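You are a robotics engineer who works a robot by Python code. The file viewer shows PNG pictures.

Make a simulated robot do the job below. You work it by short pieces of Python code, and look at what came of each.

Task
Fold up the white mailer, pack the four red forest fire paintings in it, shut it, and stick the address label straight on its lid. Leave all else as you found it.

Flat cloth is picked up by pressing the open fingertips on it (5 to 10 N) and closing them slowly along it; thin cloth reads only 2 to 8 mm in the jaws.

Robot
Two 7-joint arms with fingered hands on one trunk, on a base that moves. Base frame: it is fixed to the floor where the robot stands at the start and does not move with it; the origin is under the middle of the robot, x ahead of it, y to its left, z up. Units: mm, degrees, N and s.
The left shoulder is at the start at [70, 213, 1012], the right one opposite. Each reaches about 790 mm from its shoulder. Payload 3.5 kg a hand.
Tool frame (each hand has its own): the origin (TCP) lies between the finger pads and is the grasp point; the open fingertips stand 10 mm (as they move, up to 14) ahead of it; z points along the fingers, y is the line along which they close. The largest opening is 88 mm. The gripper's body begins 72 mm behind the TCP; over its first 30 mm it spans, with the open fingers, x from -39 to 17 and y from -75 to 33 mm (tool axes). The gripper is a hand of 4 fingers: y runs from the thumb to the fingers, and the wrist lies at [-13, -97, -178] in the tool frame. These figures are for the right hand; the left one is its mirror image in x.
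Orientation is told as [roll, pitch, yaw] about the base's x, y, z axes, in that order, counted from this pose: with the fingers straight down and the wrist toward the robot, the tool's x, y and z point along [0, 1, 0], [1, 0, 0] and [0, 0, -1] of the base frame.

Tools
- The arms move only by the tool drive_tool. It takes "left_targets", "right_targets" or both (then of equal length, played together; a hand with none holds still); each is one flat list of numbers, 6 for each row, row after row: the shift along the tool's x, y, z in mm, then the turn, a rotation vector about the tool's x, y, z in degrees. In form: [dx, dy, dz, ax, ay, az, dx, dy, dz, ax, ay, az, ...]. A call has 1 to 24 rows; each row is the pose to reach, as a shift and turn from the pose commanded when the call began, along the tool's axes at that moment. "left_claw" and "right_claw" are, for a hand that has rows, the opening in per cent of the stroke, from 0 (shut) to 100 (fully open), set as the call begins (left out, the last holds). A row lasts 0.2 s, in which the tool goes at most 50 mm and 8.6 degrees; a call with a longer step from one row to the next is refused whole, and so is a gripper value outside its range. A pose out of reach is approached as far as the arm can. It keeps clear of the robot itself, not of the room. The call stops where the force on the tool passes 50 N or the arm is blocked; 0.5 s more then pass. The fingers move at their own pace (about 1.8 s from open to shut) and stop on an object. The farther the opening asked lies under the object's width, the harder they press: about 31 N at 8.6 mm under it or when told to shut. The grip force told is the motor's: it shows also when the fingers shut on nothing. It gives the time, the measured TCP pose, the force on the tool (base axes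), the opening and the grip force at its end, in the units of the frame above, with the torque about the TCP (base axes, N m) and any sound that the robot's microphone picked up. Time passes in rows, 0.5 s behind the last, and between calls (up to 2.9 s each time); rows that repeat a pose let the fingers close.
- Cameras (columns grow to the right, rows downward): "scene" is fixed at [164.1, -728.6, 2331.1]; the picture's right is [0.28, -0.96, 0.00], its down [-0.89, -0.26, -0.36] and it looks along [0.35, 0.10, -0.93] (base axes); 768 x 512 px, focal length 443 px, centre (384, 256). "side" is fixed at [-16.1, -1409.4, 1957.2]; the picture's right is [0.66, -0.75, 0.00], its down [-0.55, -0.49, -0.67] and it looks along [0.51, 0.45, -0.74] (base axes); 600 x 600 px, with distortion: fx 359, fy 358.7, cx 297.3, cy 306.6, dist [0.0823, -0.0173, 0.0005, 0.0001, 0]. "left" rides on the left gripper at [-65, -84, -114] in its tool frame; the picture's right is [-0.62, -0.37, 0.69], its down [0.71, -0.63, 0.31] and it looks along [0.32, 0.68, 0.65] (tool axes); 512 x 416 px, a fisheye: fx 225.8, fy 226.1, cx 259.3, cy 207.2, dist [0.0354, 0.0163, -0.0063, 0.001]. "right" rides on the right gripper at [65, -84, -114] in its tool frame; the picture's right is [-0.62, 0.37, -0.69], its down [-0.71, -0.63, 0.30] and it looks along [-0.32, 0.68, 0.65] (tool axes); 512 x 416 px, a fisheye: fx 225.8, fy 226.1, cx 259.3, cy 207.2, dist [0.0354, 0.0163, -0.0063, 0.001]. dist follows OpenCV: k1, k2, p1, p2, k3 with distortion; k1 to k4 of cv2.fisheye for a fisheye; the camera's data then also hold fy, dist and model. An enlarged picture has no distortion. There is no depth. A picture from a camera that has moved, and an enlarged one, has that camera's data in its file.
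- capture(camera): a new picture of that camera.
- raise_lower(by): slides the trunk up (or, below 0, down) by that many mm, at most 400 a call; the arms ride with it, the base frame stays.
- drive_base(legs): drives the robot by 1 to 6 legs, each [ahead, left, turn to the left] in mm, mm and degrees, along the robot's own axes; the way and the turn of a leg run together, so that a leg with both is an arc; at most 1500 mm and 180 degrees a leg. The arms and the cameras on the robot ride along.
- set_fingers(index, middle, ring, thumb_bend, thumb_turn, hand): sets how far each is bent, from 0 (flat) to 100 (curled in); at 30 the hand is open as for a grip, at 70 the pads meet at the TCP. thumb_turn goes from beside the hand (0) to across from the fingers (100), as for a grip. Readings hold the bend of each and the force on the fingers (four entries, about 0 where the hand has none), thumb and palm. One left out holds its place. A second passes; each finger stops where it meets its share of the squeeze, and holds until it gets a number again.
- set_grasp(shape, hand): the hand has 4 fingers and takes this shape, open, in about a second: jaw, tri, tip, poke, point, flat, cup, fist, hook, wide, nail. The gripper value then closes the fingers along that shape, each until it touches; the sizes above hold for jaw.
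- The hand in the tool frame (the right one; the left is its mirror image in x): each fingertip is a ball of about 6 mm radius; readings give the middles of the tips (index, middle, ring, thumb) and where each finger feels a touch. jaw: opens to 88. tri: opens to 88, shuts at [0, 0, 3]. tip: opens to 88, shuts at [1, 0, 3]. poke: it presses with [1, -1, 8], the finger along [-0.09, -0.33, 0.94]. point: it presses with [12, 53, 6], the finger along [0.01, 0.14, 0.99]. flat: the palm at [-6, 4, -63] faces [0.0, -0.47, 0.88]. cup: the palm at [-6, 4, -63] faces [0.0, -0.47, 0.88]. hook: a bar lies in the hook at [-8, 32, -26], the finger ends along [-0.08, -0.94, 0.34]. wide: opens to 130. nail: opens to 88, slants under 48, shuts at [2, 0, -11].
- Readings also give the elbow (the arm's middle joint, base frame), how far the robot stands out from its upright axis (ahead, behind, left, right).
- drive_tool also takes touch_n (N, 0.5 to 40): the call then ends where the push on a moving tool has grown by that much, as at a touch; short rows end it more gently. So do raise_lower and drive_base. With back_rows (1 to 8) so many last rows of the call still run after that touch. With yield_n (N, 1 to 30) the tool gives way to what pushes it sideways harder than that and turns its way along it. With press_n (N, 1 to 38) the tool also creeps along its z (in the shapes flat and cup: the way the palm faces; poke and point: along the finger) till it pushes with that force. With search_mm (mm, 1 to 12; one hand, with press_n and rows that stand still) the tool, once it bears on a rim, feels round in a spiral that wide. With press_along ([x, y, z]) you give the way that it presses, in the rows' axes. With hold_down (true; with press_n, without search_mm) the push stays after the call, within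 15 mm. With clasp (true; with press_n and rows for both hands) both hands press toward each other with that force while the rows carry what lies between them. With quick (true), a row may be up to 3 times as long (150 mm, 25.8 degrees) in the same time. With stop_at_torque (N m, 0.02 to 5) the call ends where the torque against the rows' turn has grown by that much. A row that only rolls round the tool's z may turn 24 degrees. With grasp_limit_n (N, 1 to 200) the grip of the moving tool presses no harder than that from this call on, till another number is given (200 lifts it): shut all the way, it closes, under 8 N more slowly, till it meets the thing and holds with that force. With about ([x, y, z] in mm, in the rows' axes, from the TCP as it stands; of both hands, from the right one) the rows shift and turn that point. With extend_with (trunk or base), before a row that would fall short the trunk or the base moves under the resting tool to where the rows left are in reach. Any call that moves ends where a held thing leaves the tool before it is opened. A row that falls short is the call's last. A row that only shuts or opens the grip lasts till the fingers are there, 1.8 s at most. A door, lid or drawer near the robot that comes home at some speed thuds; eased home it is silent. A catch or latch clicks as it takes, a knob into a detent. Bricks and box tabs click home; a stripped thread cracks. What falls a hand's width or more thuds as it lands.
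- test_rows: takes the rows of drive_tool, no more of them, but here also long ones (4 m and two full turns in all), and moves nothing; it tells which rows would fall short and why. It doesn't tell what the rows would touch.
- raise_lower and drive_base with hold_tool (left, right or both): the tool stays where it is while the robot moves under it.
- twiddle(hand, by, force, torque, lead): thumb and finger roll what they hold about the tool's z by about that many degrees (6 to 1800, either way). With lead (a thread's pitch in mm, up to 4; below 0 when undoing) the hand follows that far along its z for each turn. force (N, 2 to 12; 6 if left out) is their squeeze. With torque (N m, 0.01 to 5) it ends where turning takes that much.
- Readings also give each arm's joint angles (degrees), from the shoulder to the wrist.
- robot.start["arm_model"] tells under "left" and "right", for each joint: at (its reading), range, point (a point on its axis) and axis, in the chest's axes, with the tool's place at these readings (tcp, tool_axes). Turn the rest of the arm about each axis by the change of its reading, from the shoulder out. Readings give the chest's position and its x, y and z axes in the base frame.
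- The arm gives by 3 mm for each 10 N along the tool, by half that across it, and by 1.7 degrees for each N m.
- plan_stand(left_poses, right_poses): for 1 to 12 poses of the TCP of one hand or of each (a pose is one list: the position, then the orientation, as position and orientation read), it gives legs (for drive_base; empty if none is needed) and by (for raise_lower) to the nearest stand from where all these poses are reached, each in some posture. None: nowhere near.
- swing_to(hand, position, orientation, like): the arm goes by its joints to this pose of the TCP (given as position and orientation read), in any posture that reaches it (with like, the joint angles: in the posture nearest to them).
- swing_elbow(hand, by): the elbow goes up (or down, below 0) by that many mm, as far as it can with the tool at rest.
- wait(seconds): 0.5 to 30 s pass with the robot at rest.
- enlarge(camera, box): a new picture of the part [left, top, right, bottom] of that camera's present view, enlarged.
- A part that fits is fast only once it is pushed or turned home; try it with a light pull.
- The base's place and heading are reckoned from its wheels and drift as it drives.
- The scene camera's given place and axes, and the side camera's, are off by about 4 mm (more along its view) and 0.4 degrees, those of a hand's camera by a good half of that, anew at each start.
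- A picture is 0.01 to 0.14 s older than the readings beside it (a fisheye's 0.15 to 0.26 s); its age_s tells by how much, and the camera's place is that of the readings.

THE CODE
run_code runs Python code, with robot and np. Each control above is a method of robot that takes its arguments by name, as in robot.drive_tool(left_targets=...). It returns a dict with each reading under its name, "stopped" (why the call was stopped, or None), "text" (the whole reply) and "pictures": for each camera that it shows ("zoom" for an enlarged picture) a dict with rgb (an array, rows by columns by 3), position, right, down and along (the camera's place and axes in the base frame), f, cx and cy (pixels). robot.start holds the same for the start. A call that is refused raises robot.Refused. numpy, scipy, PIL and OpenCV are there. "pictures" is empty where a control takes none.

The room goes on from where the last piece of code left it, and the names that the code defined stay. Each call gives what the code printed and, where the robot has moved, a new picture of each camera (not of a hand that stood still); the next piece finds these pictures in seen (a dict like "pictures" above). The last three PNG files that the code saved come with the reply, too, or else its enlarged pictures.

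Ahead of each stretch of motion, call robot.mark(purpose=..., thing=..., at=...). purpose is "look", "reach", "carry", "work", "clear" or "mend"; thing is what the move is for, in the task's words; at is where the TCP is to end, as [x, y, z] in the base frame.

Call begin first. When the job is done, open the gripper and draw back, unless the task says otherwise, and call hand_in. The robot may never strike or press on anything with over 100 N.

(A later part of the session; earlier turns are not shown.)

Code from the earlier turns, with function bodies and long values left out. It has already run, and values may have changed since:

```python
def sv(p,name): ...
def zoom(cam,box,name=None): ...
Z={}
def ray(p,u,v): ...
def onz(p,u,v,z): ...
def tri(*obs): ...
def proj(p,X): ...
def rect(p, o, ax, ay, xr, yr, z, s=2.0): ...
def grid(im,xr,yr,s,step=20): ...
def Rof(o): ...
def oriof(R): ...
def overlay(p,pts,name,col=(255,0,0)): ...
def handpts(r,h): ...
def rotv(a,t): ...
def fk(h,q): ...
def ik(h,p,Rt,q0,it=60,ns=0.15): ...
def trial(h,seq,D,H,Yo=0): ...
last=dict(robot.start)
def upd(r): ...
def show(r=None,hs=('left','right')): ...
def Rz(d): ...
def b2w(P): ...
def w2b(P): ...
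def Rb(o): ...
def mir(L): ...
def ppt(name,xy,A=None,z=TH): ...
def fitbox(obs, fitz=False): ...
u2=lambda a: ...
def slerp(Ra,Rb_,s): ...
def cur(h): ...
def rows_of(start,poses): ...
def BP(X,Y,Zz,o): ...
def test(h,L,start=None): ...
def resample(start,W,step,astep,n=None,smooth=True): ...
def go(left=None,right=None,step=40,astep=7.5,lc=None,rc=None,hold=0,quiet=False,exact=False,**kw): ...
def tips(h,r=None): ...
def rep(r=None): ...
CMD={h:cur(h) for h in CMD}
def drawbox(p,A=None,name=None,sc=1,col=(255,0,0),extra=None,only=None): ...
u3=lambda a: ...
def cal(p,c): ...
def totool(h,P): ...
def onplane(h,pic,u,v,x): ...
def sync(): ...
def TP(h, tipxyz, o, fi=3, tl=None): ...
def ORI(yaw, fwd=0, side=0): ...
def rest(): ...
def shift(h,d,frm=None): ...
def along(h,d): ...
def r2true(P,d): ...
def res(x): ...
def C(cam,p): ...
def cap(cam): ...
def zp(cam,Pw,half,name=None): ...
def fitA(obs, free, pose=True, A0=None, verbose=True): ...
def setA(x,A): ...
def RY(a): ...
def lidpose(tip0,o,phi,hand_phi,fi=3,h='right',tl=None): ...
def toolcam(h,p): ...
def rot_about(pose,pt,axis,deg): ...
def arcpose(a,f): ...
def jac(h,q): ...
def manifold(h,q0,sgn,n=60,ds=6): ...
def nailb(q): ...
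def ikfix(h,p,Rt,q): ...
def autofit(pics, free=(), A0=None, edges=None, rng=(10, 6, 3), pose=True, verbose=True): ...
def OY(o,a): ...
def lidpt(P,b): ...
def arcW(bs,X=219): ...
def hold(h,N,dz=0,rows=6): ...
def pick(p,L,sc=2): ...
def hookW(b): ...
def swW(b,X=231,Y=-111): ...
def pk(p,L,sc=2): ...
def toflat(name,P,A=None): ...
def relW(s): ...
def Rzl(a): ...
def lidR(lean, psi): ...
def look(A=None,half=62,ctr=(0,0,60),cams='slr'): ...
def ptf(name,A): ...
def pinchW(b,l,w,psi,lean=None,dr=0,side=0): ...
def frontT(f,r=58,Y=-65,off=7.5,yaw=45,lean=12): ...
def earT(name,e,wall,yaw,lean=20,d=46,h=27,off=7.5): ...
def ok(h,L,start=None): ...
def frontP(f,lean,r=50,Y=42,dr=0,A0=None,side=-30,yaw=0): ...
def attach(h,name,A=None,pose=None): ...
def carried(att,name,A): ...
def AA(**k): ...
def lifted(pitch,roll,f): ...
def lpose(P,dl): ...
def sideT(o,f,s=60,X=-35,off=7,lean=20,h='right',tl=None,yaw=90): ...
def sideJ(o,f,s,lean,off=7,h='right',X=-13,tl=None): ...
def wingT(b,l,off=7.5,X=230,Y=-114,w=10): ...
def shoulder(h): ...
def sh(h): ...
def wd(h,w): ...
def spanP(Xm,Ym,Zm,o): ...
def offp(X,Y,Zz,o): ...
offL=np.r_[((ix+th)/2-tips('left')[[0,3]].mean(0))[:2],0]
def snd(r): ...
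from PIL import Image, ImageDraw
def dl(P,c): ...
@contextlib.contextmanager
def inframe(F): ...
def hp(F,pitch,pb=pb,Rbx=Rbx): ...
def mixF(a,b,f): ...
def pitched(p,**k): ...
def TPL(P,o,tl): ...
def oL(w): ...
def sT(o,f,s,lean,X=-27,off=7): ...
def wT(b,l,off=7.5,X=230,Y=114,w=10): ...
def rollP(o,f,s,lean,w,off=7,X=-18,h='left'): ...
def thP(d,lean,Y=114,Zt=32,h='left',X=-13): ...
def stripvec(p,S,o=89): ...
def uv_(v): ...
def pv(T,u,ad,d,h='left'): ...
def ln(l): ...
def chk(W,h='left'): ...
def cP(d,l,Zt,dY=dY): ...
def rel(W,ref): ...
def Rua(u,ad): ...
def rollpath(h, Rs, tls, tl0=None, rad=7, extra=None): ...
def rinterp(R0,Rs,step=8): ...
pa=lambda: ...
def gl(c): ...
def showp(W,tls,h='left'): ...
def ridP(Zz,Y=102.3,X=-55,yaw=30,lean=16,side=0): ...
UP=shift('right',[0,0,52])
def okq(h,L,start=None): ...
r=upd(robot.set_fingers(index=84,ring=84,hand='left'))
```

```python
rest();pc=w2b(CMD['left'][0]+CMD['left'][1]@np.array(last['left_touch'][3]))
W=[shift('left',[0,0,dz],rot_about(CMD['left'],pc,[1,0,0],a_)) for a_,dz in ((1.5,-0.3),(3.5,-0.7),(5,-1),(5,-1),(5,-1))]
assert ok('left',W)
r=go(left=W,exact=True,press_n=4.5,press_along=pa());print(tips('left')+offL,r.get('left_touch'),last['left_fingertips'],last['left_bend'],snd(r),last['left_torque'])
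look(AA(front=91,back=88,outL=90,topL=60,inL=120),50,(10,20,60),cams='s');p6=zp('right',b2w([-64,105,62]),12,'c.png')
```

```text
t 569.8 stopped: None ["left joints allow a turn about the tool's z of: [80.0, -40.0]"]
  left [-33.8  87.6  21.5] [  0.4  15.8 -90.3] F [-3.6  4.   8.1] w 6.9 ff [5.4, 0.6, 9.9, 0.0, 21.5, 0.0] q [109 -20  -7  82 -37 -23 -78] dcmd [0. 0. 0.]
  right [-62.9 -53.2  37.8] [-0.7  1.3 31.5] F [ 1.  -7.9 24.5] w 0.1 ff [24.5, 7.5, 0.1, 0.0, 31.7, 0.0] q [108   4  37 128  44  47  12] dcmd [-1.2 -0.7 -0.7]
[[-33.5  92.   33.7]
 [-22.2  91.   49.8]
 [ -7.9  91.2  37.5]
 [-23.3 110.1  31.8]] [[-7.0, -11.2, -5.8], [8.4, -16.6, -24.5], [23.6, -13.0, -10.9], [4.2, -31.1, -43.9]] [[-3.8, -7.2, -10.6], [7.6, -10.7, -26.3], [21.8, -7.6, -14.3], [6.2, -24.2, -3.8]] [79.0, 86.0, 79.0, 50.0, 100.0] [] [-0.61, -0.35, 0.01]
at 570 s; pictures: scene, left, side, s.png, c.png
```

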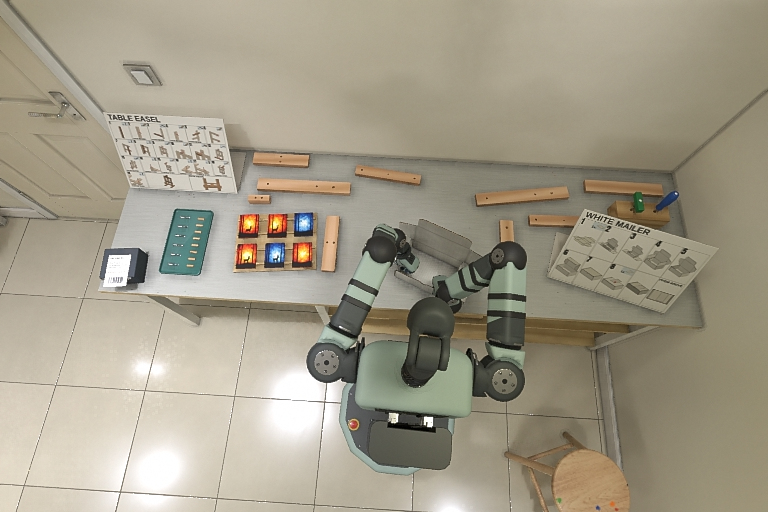

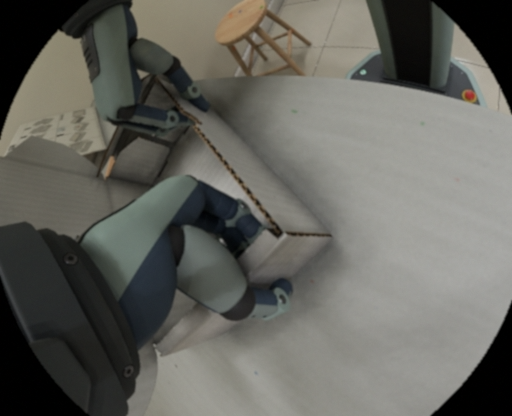

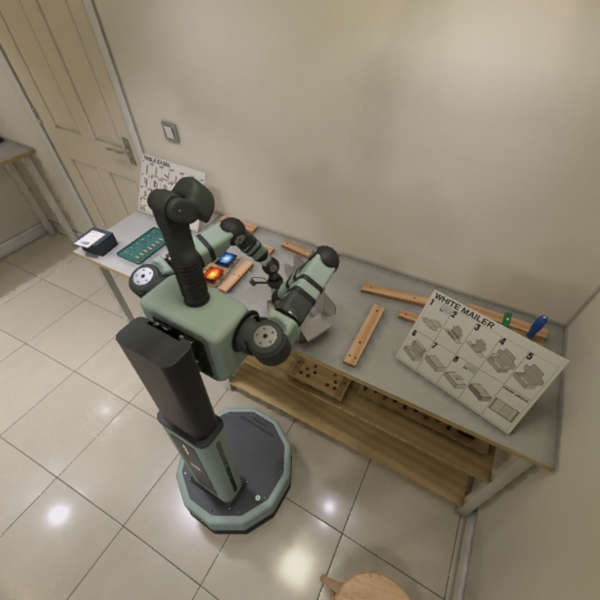

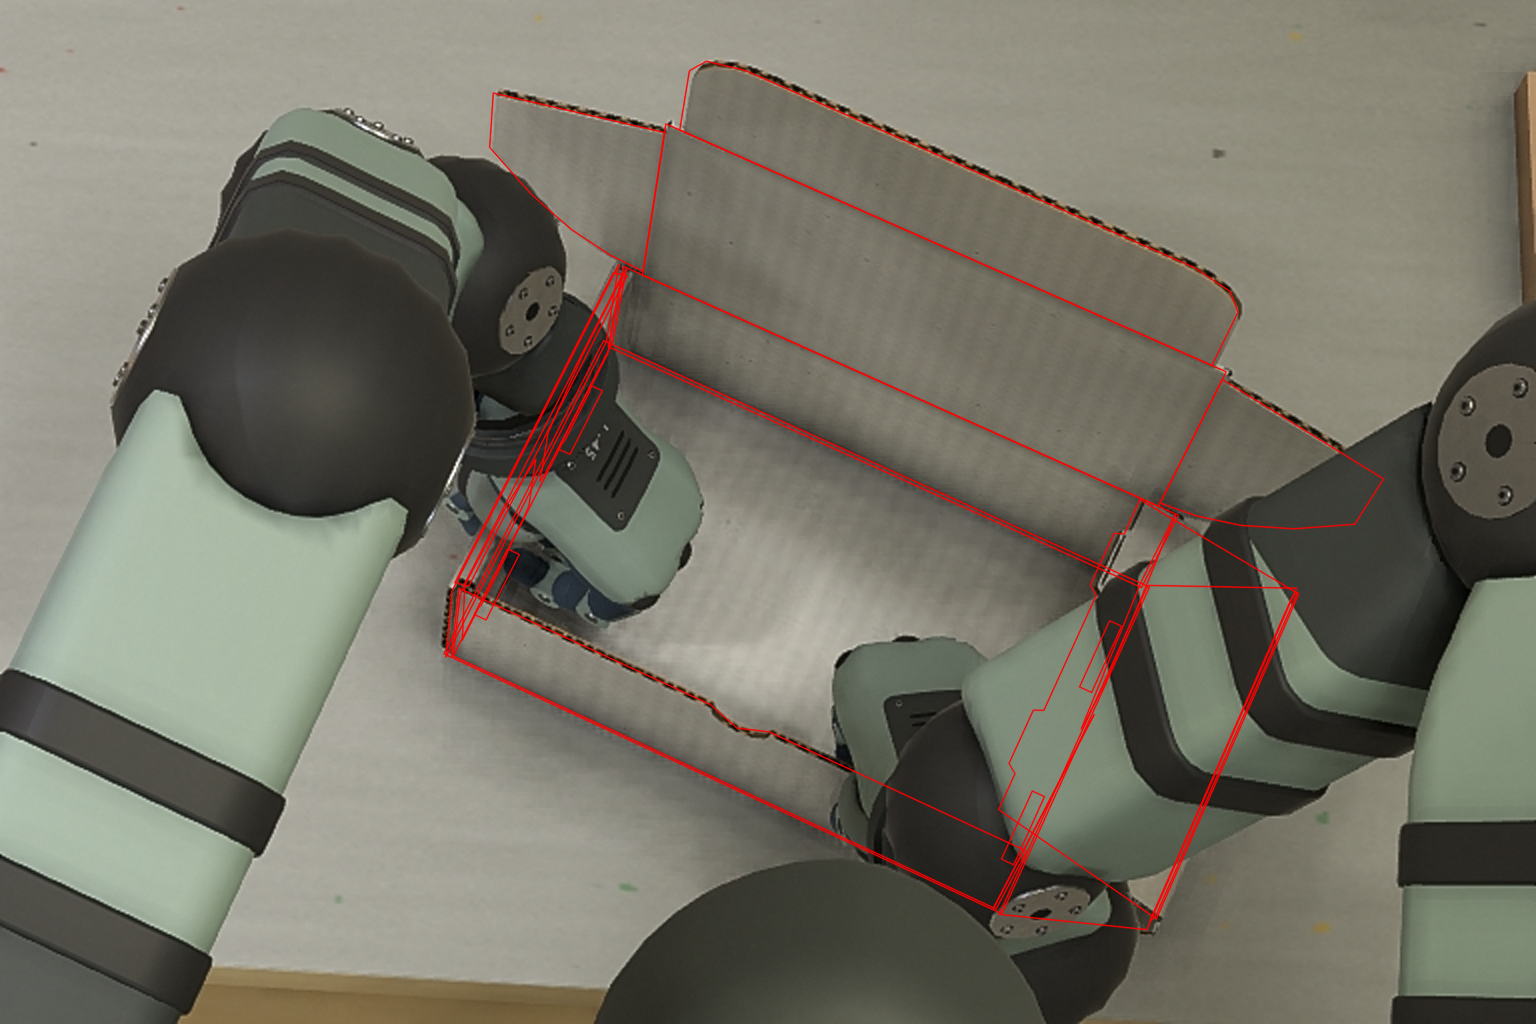

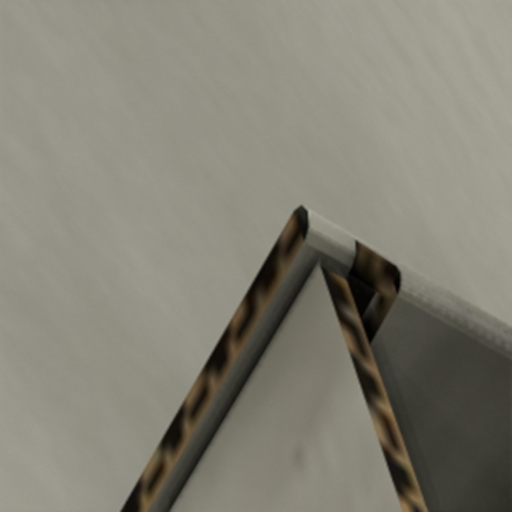

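```python
rest();RO=dict(yaw=24,lean=12,side=9)
UP=shift('right',[0,0,56]);HV=ridP(94,101,-57,**RO);mid=ridP(112,48,-58,**RO)
L=resample(CMD['right'],[UP,mid,HV,ridP(76,**RO)],40,7.5);t_=okq('right',L);print(t_);assert 'every row' in t_
robot.mark(purpose='clear',thing='front wall of the mailer',at=UP[0].tolist())
r=go(right=[shift('right',[0,0,dz]) for dz in (4,7,8,20,40,56)],exact=True,rc=32)
print(tips('right'),snd(r))
assert not r['stopped']
r=upd(robot.set_grasp(shape='point',hand='right'));rest();print(last['right_fingertips'],tips('right'))
look(AA(front=91,back=88,outL=90,topL=60,inL=120),50,(10,20,60),cams='sr')
```

```text
every row is in reach
t 572.1 stopped: None ["right joints allow a turn about the tool's z of: [100.0, 0.0]"]
  left [-32.1  87.3  20.9] [  0.1  16.  -90.3] F [-3.4  1.4 13. ] w 9.9 ff [6.5, 0.0, 10.3, 0.1, 22.1, 0.0] q [109 -20  -7  82 -37 -23 -78] dcmd [-0.4  0.7  1.1]
  right [-62.8 -50.1  86.3] [-0.6  1.7 31.2] F [0.4 0.1 0.3] w 28.7 ff [0.1, 0.0, 0.0, 0.1, 0.0, 0.0] q [118   4  41 133  48  40  17] dcmd [-1.1  2.4 -8.2]
[[-47.2 -35.5  83. ]
 [-41.4 -48.5  83. ]
 [-34.1 -59.6  86.1]
 [-80.3 -60.3  84.9]] []
[[11.2, 54.1, 0.4], [-7.8, -5.4, -46.2], [-21.1, -9.3, -47.2], [16.1, 29.3, -22.7]] [[-23.  -11.5  83.5]
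 [-62.8 -57.5 132.1]
 [-59.2 -70.9 133.4]
 [-46.2 -19.6 107.3]]
at 574 s; pictures: scene, right, left, side, s.png, r.png
```

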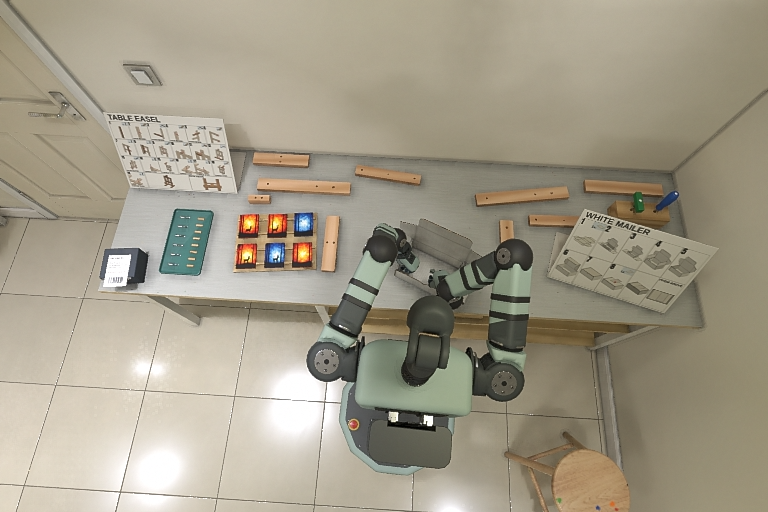

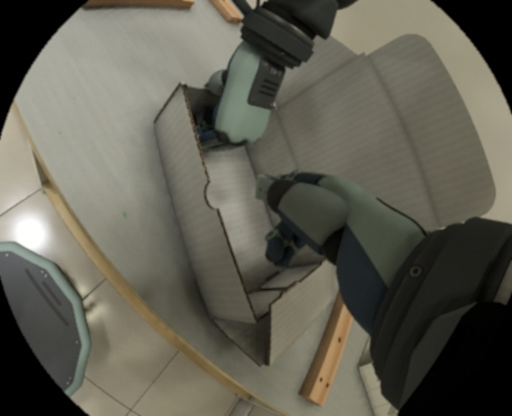

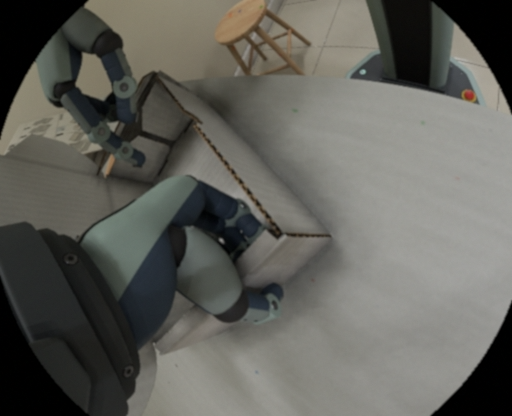

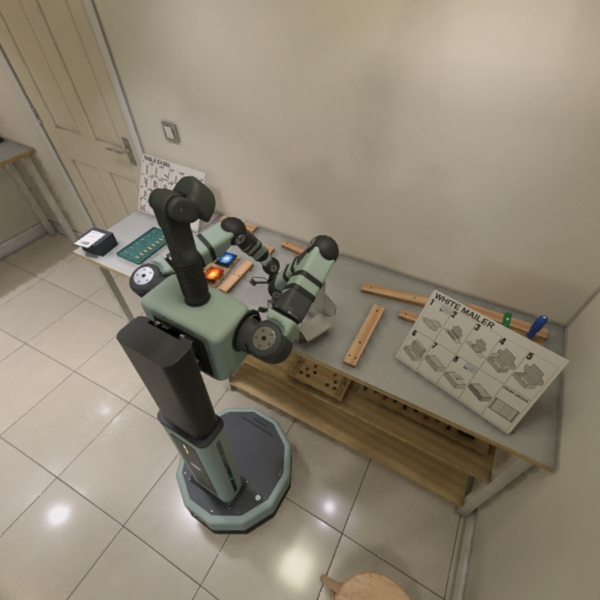

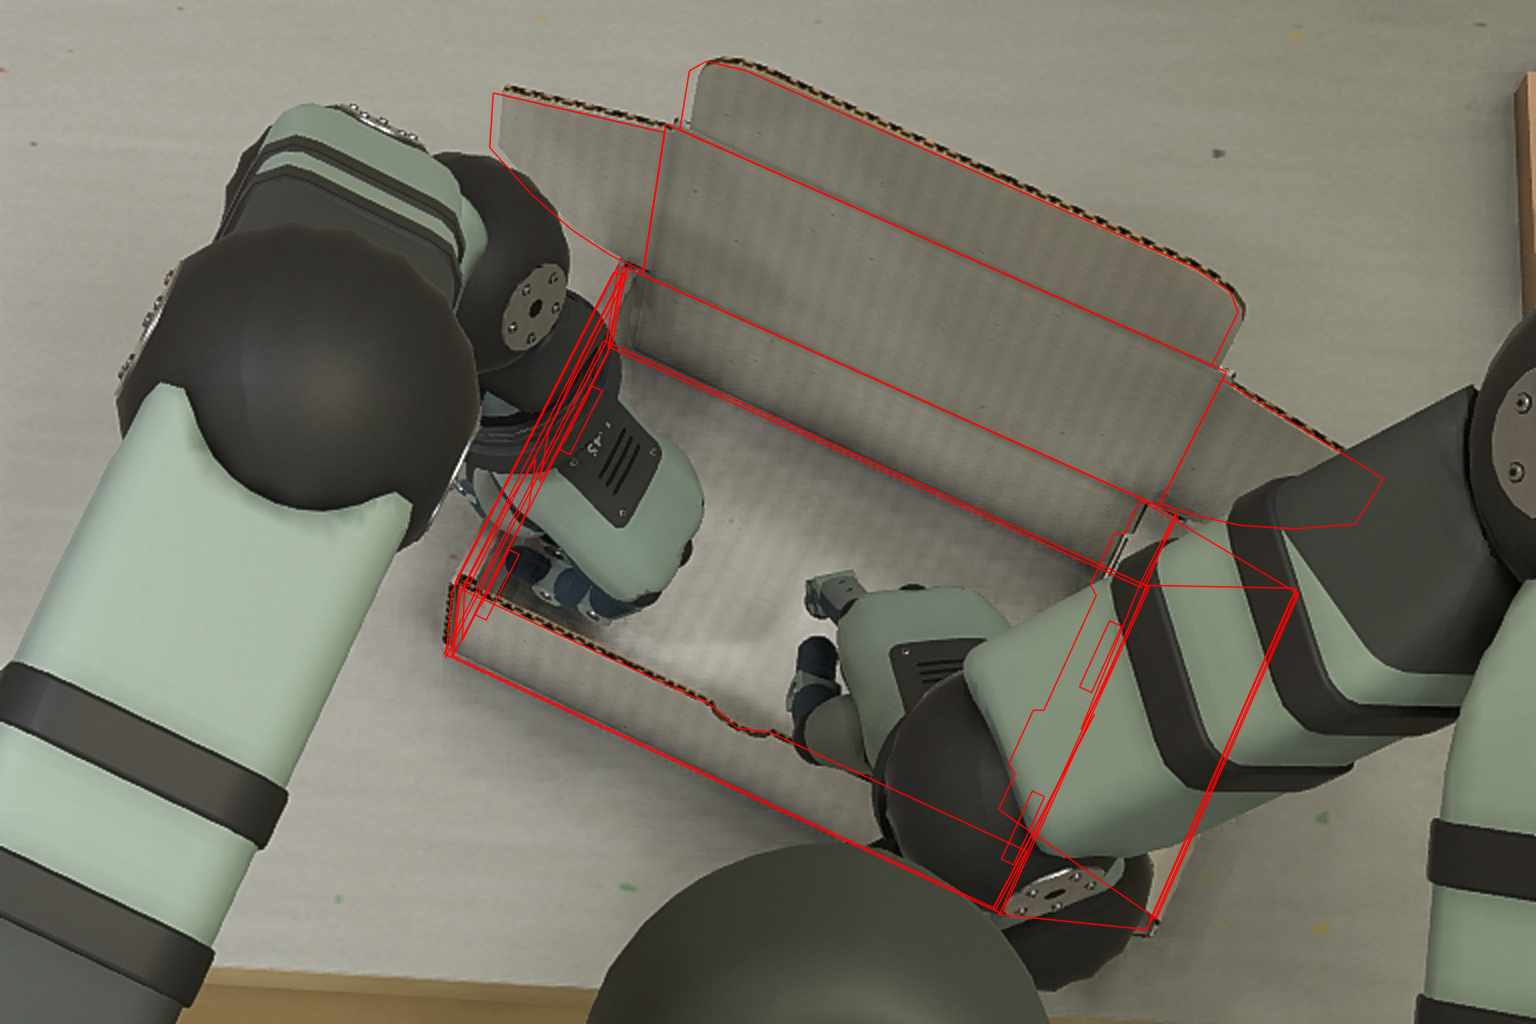

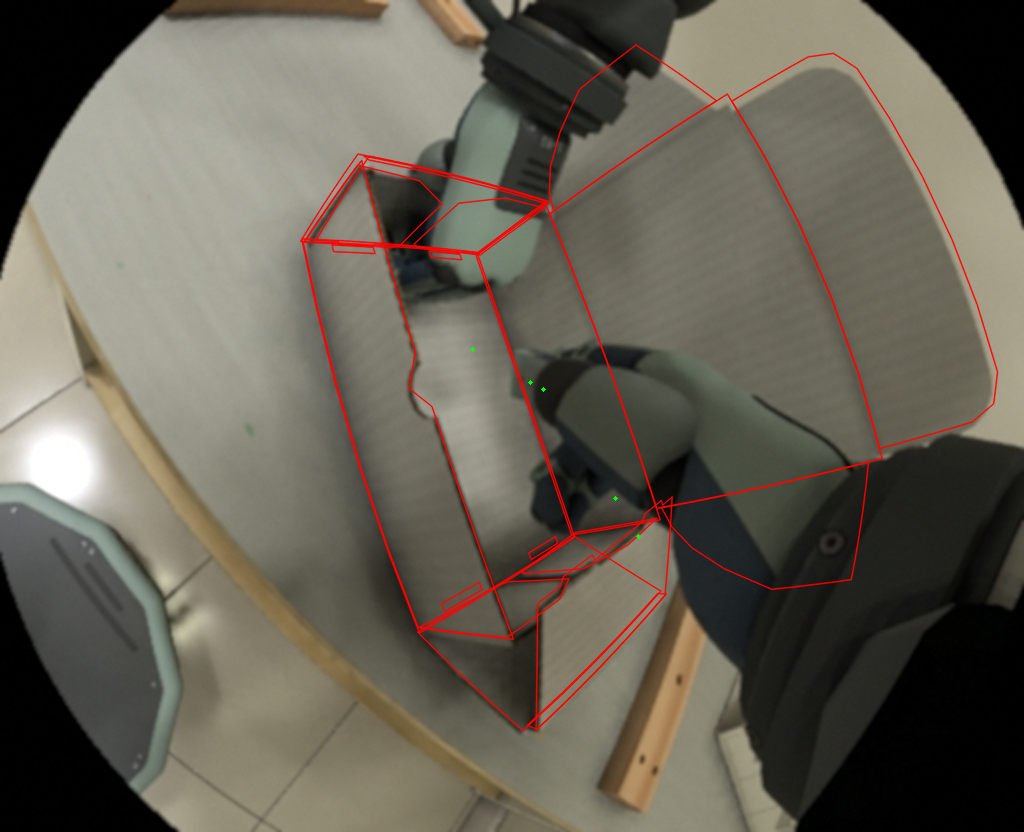

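```python
PT=[11.2,54.1,0.4];HV=ridP(93,98.5,-57,**RO);mid=ridP(108,45,-60,**RO)
L=resample(CMD['right'],[mid,HV],35,7.5);assert ok('right',L)
robot.mark(purpose='reach',thing='ridge of the left side wall',at=HV[0].tolist())
r=go(right=L,exact=True);rest();print(tips('right')[0])
Z['l']=cap('left');pl=zp('left',b2w([-60,102,80]),45);Image.fromarray(pl['rgb']).resize((1024,1024),Image.BICUBIC).save('a.png')
pr=zp('right',b2w([-60,102,75]),35);Image.fromarray(pr['rgb']).resize((1024,1024),Image.BICUBIC).save('b.png')
ps=zp('scene',b2w([-50,100,80]),20);Image.fromarray(ps['rgb']).resize((1536,1024),Image.BICUBIC).save('c.png')
```

```text
t 575.6 stopped: None ["right joints allow a turn about the tool's z of: [10.0, -10.0]"]
  left [-31.6  87.   20.9] [  0.1  16.  -90.3] F [-2.3  0.3 12.8] w 10.0 ff [7.0, 0.0, 10.3, 0.1, 21.4, 0.0] q [109 -20  -7  82 -37 -23 -78] dcmd [1.6 1.1 0.3]
  right [-99.8  64.2  80.2] [  8.9 -12.2  24.2] F [ 0.5 -0.   0.7] w 0.1 ff [0.0, 0.1, 0.1, 0.1, 0.0, 0.0] q [108 -23  49 120  74  46  58] dcmd [ 0.8 -2.8 -0.2]
[-57.8  96.2  93.8]
at 576 s; pictures: scene, right, side, a.png, b.png, c.png
```

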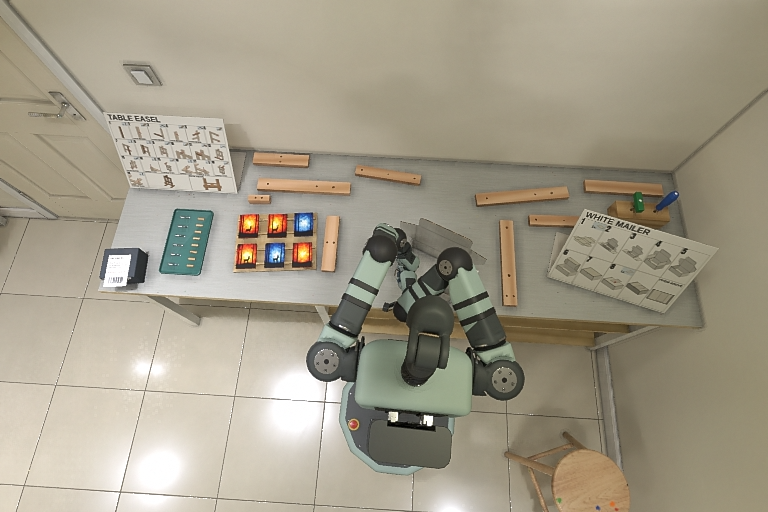

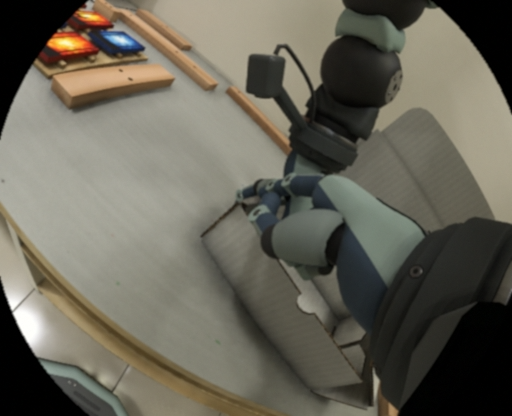

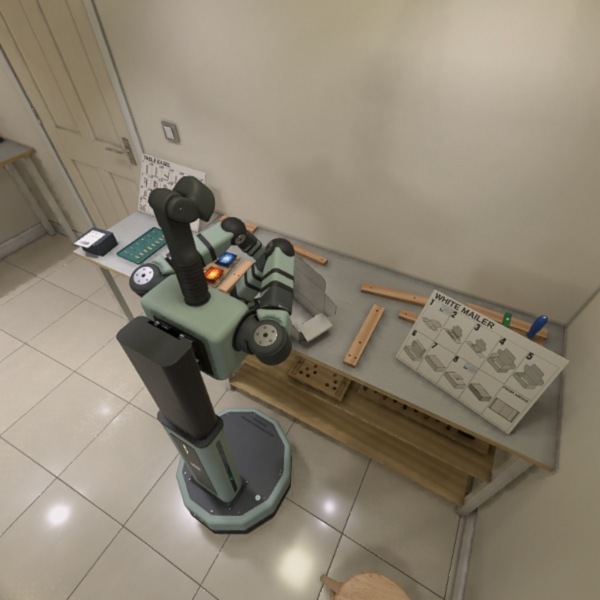

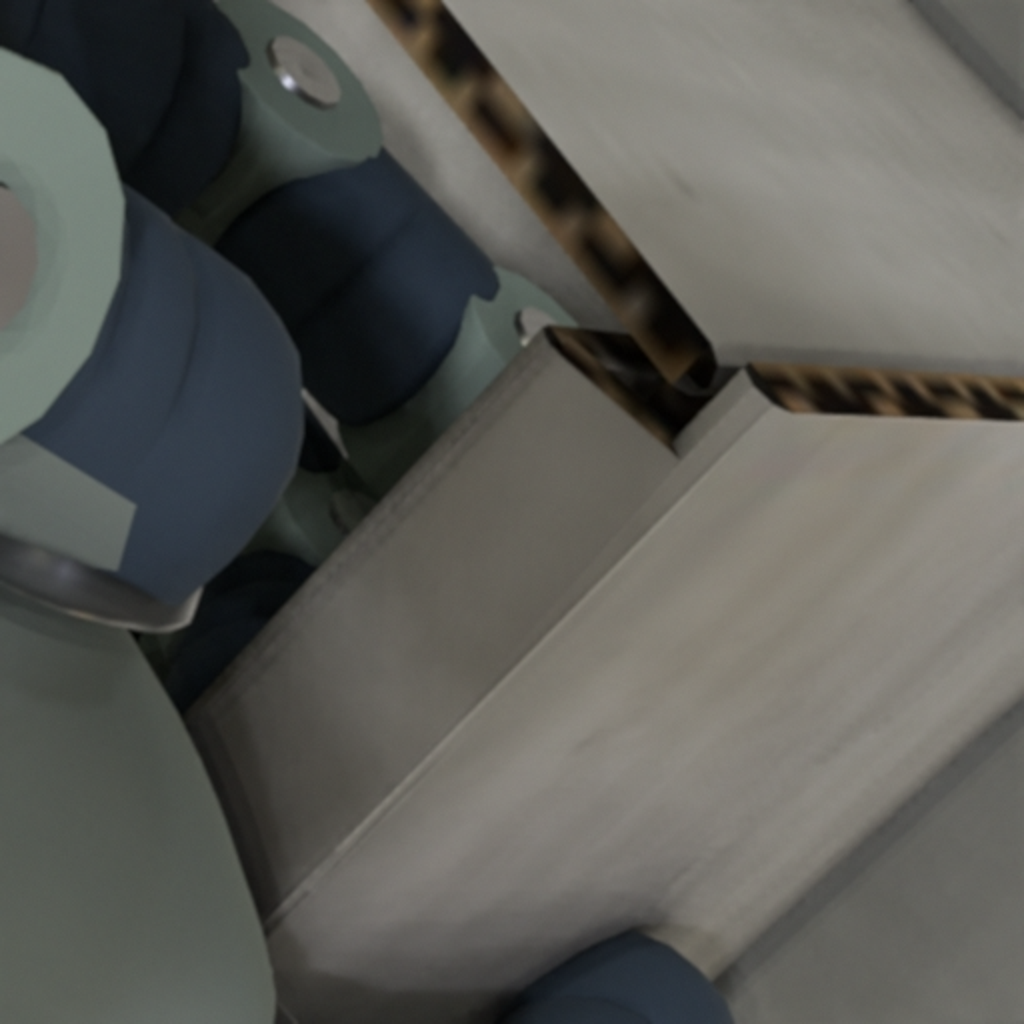

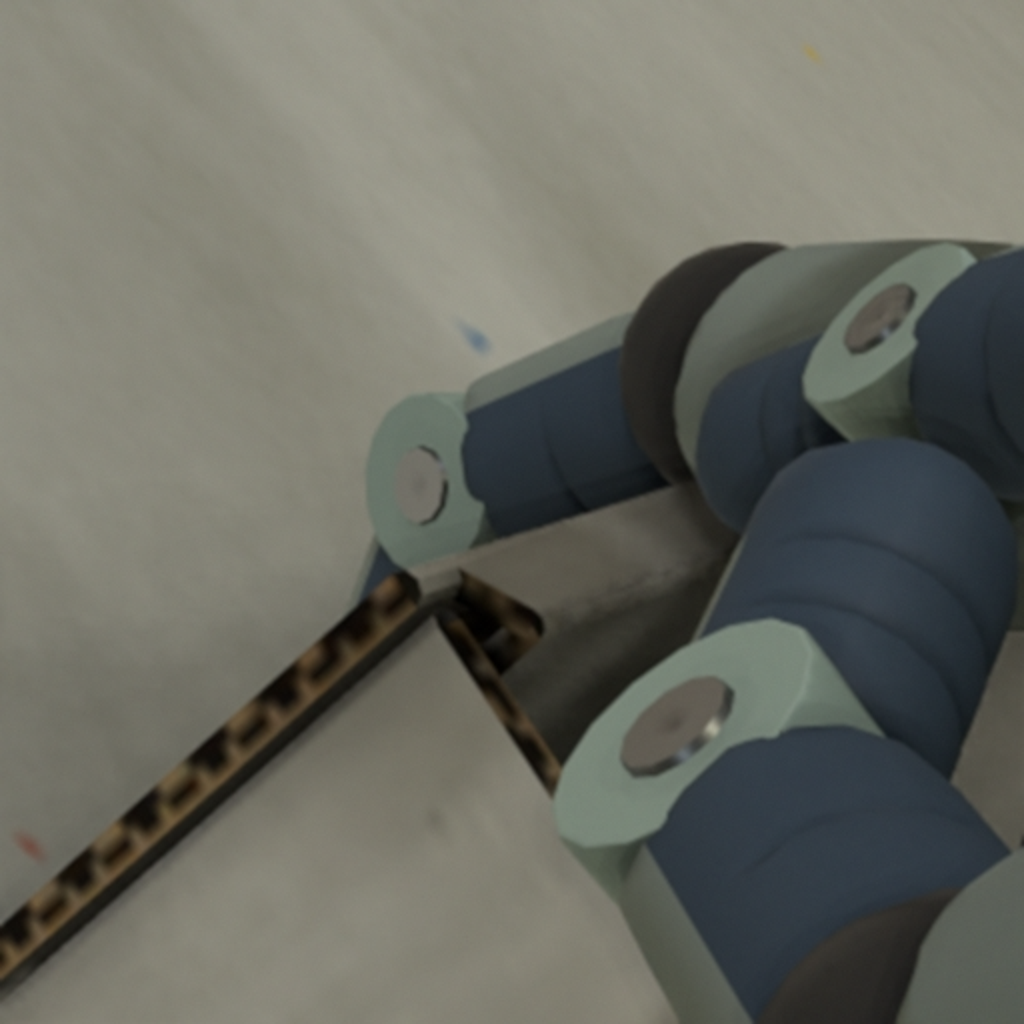

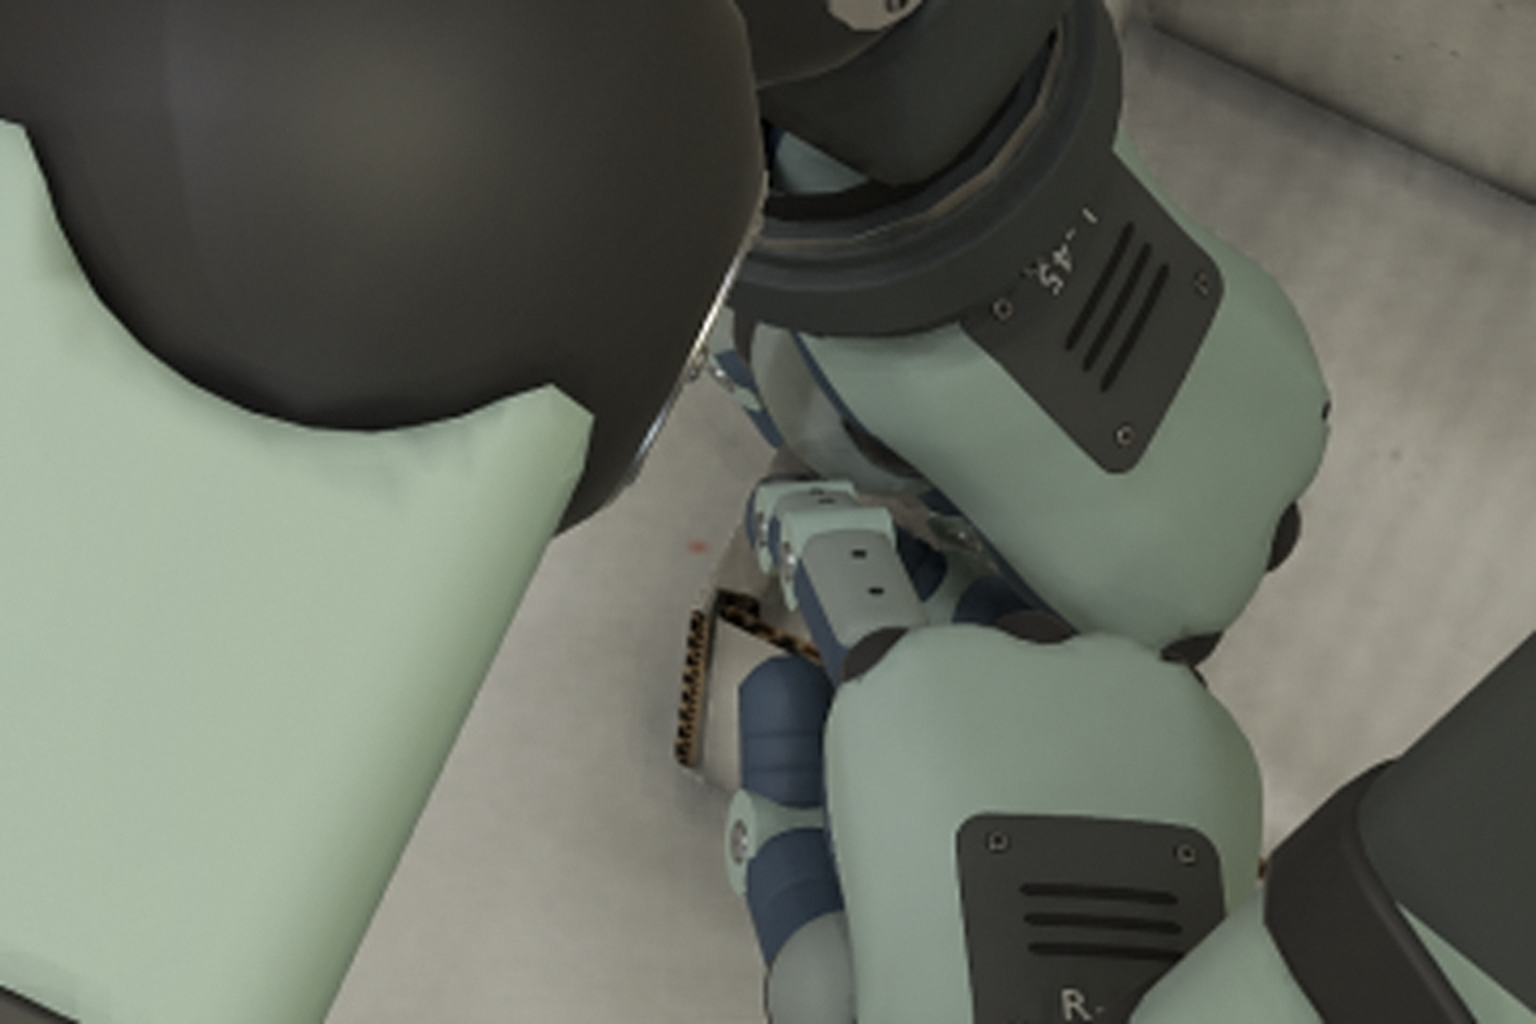

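```python
tipw=b2w(tips('right')[0])
for p_ in (pl,pr): print(proj(p_,tipw)*2,np.linalg.norm(tipw-p_['position']),p_['f']*2*6/np.linalg.norm(tipw-p_['position']),w2b(p_['position']))
def tri2(obs):
    A_=np.zeros((3,3));b_=np.zeros(3);rs=[]
    for p_,u_,v_ in obs:
        d_=np.array(p_['right'])*(u_-p_['cx'])/p_['f']+np.array(p_['down'])*(v_-p_['cy'])/p_['f']+np.array(p_['along']);d_/=np.linalg.norm(d_);M_=np.eye(3)-np.outer(d_,d_);A_+=M_;b_+=M_@p_['position'];rs.append((M_,np.array(p_['position'])))
    P_=np.linalg.solve(A_,b_);return P_,[round(float(np.linalg.norm(M_@(P_-o_))),1) for M_,o_ in rs]
for nm,a_,b_ in (('inner corner',(548,327),(543,618)),('strip outer',(678,456),(462,572)),('outer top',(748,365),(412,572)),('tip',(125,405),(790,450))):
    P_,e_=tri2([(pl,a_[0]/2,a_[1]/2),(pr,b_[0]/2,b_[1]/2)]);print(nm,w2b(P_),e_)
print(tips('right')[0])
```

```text
[[128.  410.7]] 78.99718235651784 185.1103996849513 [-96.8 132.4 152.2]
[[797.7 415.5]] 187.80217514014896 103.28314880019349 [-219.4   63.1  183.6]
inner corner [-62.5  96.   74.1] [0.0, 0.0]
strip outer [-61.7 101.7  70.4] [0.2, 0.2]
outer top [-67.  102.1  71.5] [0.3, 0.3]
tip [-56.8  95.   91.7] [0.3, 0.3]
[-57.8  96.2  93.8]
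at 576 s; pictures: none, as the robot has not moved
```

```python
robot.mark(purpose='work',thing='ridge of the left side wall (press the tabs home)',at=shift('right',[0.5,2,-15])[0].tolist())
W=[shift('right',[0.5,2,-6]),shift('right',[0.5,2.2,-10])]
r=go(right=W,exact=True);print(tips('right')[0])
r=go(right=[CMD['right']]*9,exact=True,press_n=32,press_along=along('right',[0,0,-1]));print(tips('right')[0],last['right_touch'],last['right_fingertips'][0],snd(r))
pl=zp('left',b2w([-60,98,76]),45);Image.fromarray(pl['rgb']).resize((1024,1024),Image.BICUBIC).save('a.png')
pr=zp('right',b2w([-60,98,75]),22);Image.fromarray(pr['rgb']).resize((1024,1024),Image.BICUBIC).save('b.png')
```

```text
t 576.5 stopped: None ["right joints allow a turn about the tool's z of: [10.0, -10.0]"]
  left [-31.5  87.   20.9] [  0.1  16.  -90.3] F [-3.8  0.7 12.7] w 10.0 ff [6.9, 0.0, 10.4, 0.1, 21.6, 0.0] q [109 -20  -7  81 -37 -23 -78] dcmd [1.3 1.4 0.3]
  right [-98.8  66.9  69.5] [  8.9 -12.2  24.1] F [ 0.4 -0.2 -0.5] w 0.1 ff [0.1, 0.1, 0.0, 0.0, 0.0, 0.0] q [105 -22  48 117  74  48  56] dcmd [ 1.7 -0.5 -0.9]
[-55.7  97.8  83. ]
t 578.8 stopped: None ["right joints allow a turn about the tool's z of: [10.0, -10.0]"]
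  left [-31.6  87.   21. ] [  0.2  16.  -90.4] F [ 0.4 -1.4 11. ] w 10.2 ff [7.2, 0.0, 10.2, 0.0, 19.8, 0.0] q [108 -20  -7  81 -37 -23 -78] dcmd [1.2 1.4 0.4]
  right [-98.6  74.2  38.1] [  9.2 -14.5  25.1] F [-0.6 10.5 21. ] w 0.1 ff [22.8, 0.0, 0.1, 0.0, 0.0, 0.1] q [ 99 -25  42 112  73  54  56] dcmd [0. 0. 0.]
[-53.6 112.8  61. ] [[13.7, 55.8, -16.8], None, None, None] [16.9, 61.0, -5.2] []
at 579 s; pictures: scene, right, side, a.png, b.png
```

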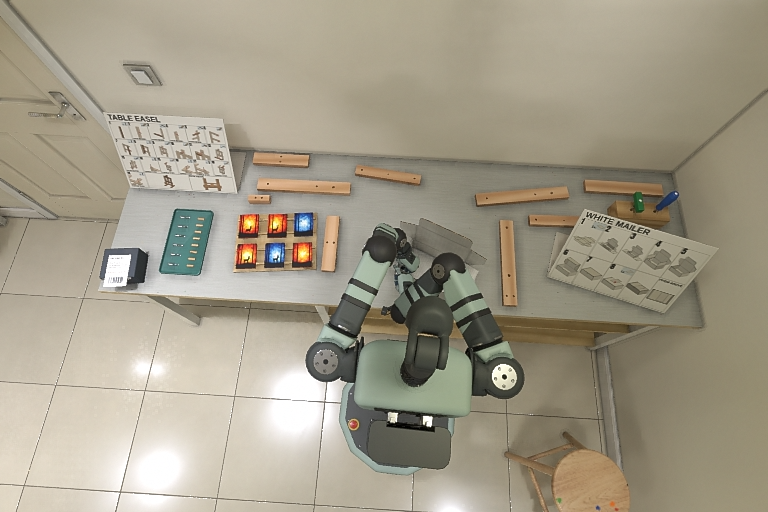

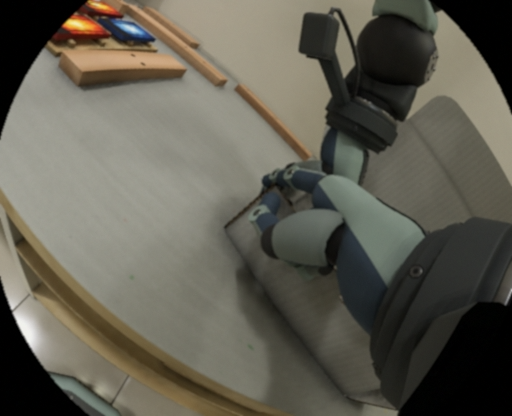

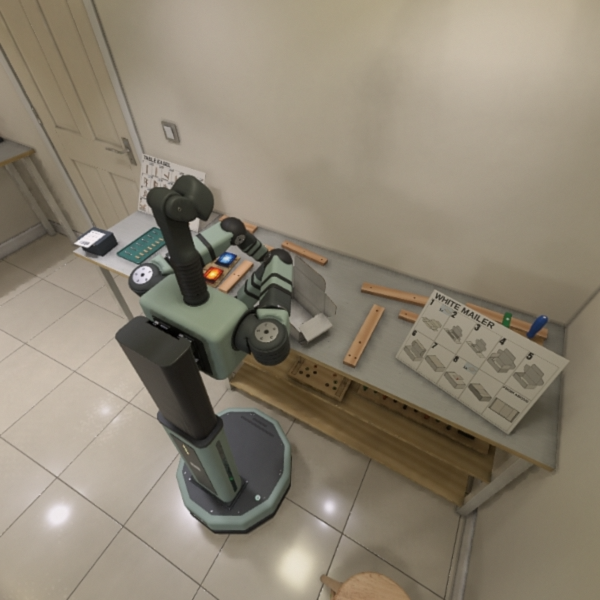

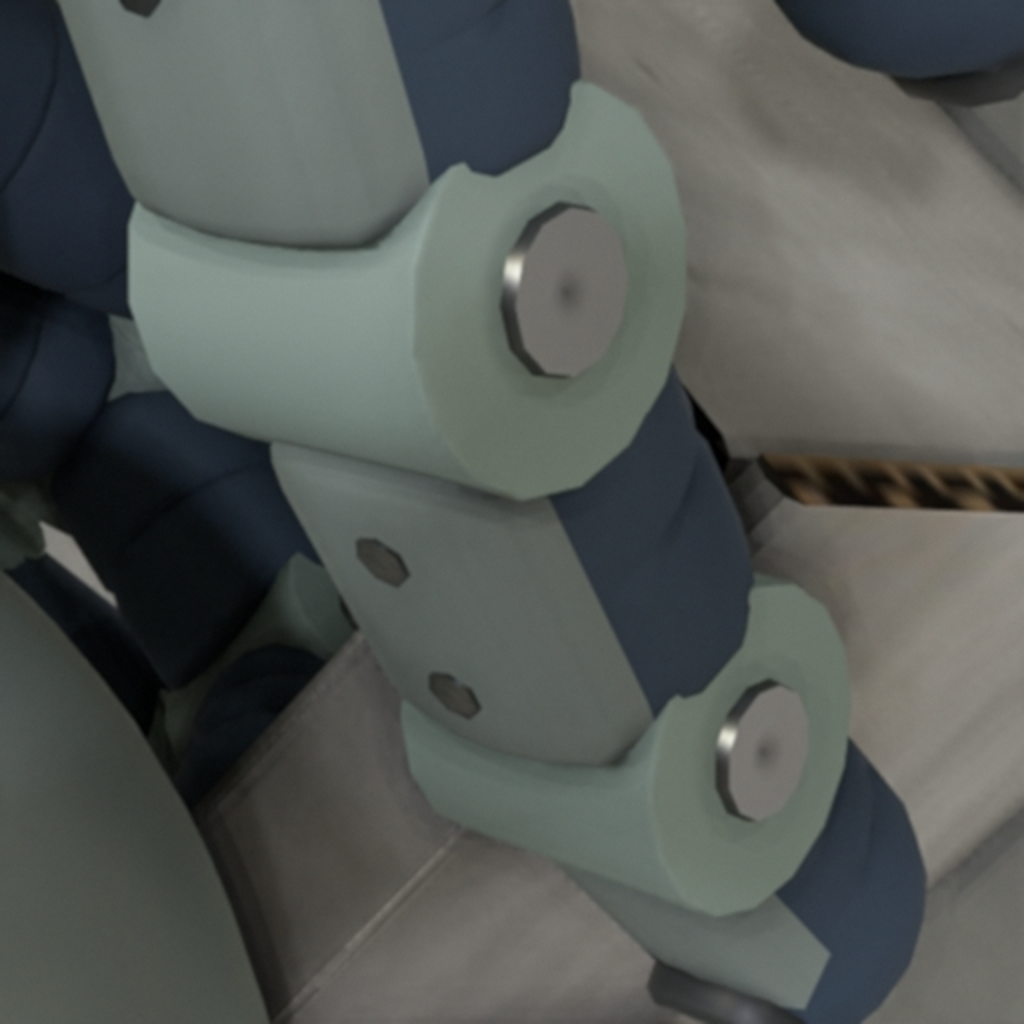

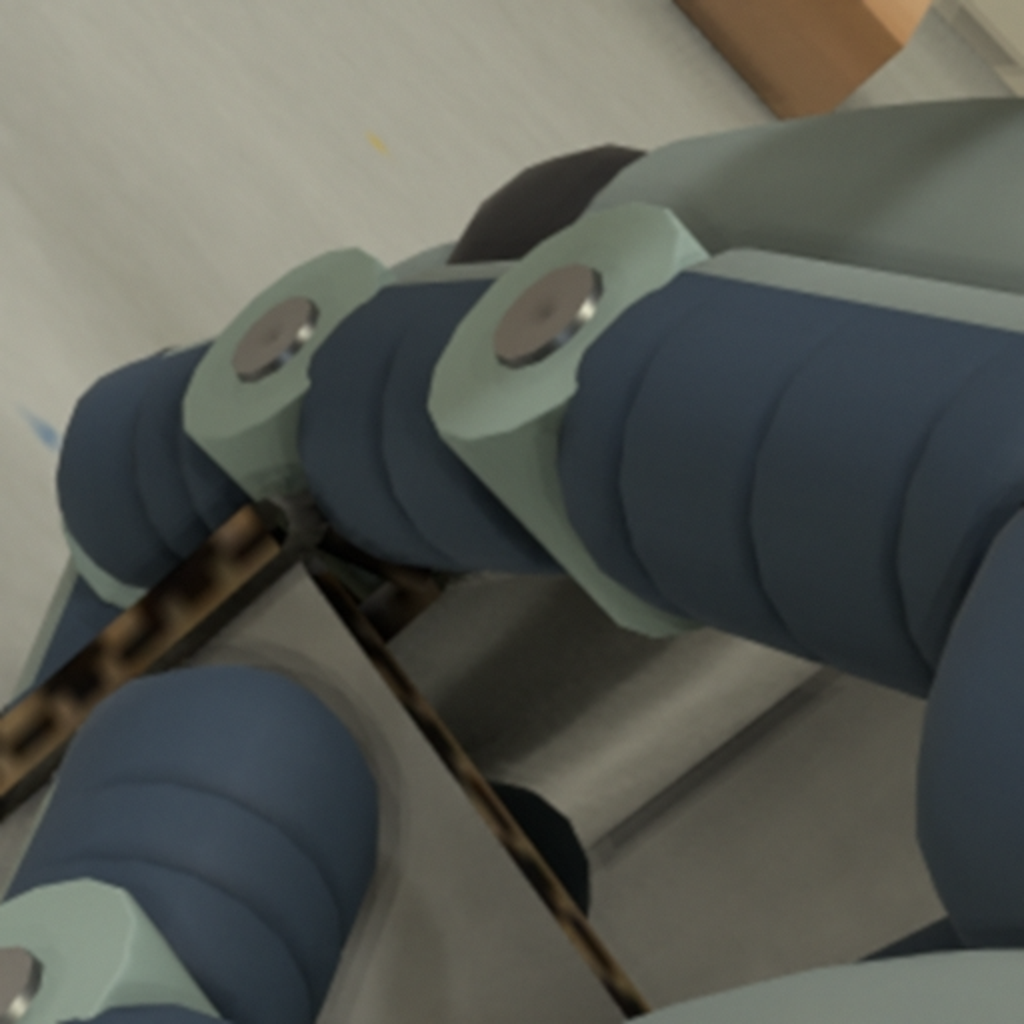

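```python
robot.mark(purpose='mend',thing='ridge of the left side wall (set the fingertip anew)',at=HV[0].tolist())
rest();RO=dict(yaw=16,lean=11,side=5)
W=[shift('right',[0,0,12]),shift('right',[0,-3,28]),shift('right',[0,-6,40])]
L2=resample(W[-1],[ridP(90,95.3,-56,**RO),ridP(72,95.3,-56,**RO)],30,6);t_=okq('right',W+L2);print(t_)
r=go(right=W,exact=True);rest();print(tips('right')[0],last['right_fingertips'][0])
pl=zp('left',b2w([-60,98,76]),45);Image.fromarray(pl['rgb']).resize((1024,1024),Image.BICUBIC).save('a.png')
pr=zp('right',b2w([-60,98,75]),35);Image.fromarray(pr['rgb']).resize((1024,1024),Image.BICUBIC).save('b.png')
look(AA(front=91,back=88,outL=90,topL=60,inL=120),50,(10,20,60),cams='s')
```

```text
every row is in reach
t 579.9 stopped: None ["right joints allow a turn about the tool's z of: [10.0, -10.0]"]
  left [-31.5  79.3  21.2] [ -0.3  16.  -90.2] F [ -1.1 -13.5  10.7] w 16.5 ff [19.3, 3.7, 5.4, 0.0, 18.2, 0.1] q [110 -21  -6  82 -37 -23 -77] dcmd [ 1.3 -6.3  0.6]
  right [-99.   66.6  69. ] [  9.3 -12.1  25.1] F [-1.3 12.1 -2.6] w 80.3 ff [12.6, 0.0, 0.1, 0.0, 0.0, 0.1] q [104 -20  50 118  75  50  54] dcmd [-1.  -2.8 -8.8]
[-69.9  91.1  74.3] [8.0, 37.6, 3.9]
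at 580 s; pictures: scene, right, left, side, a.png, b.png, s.png
```

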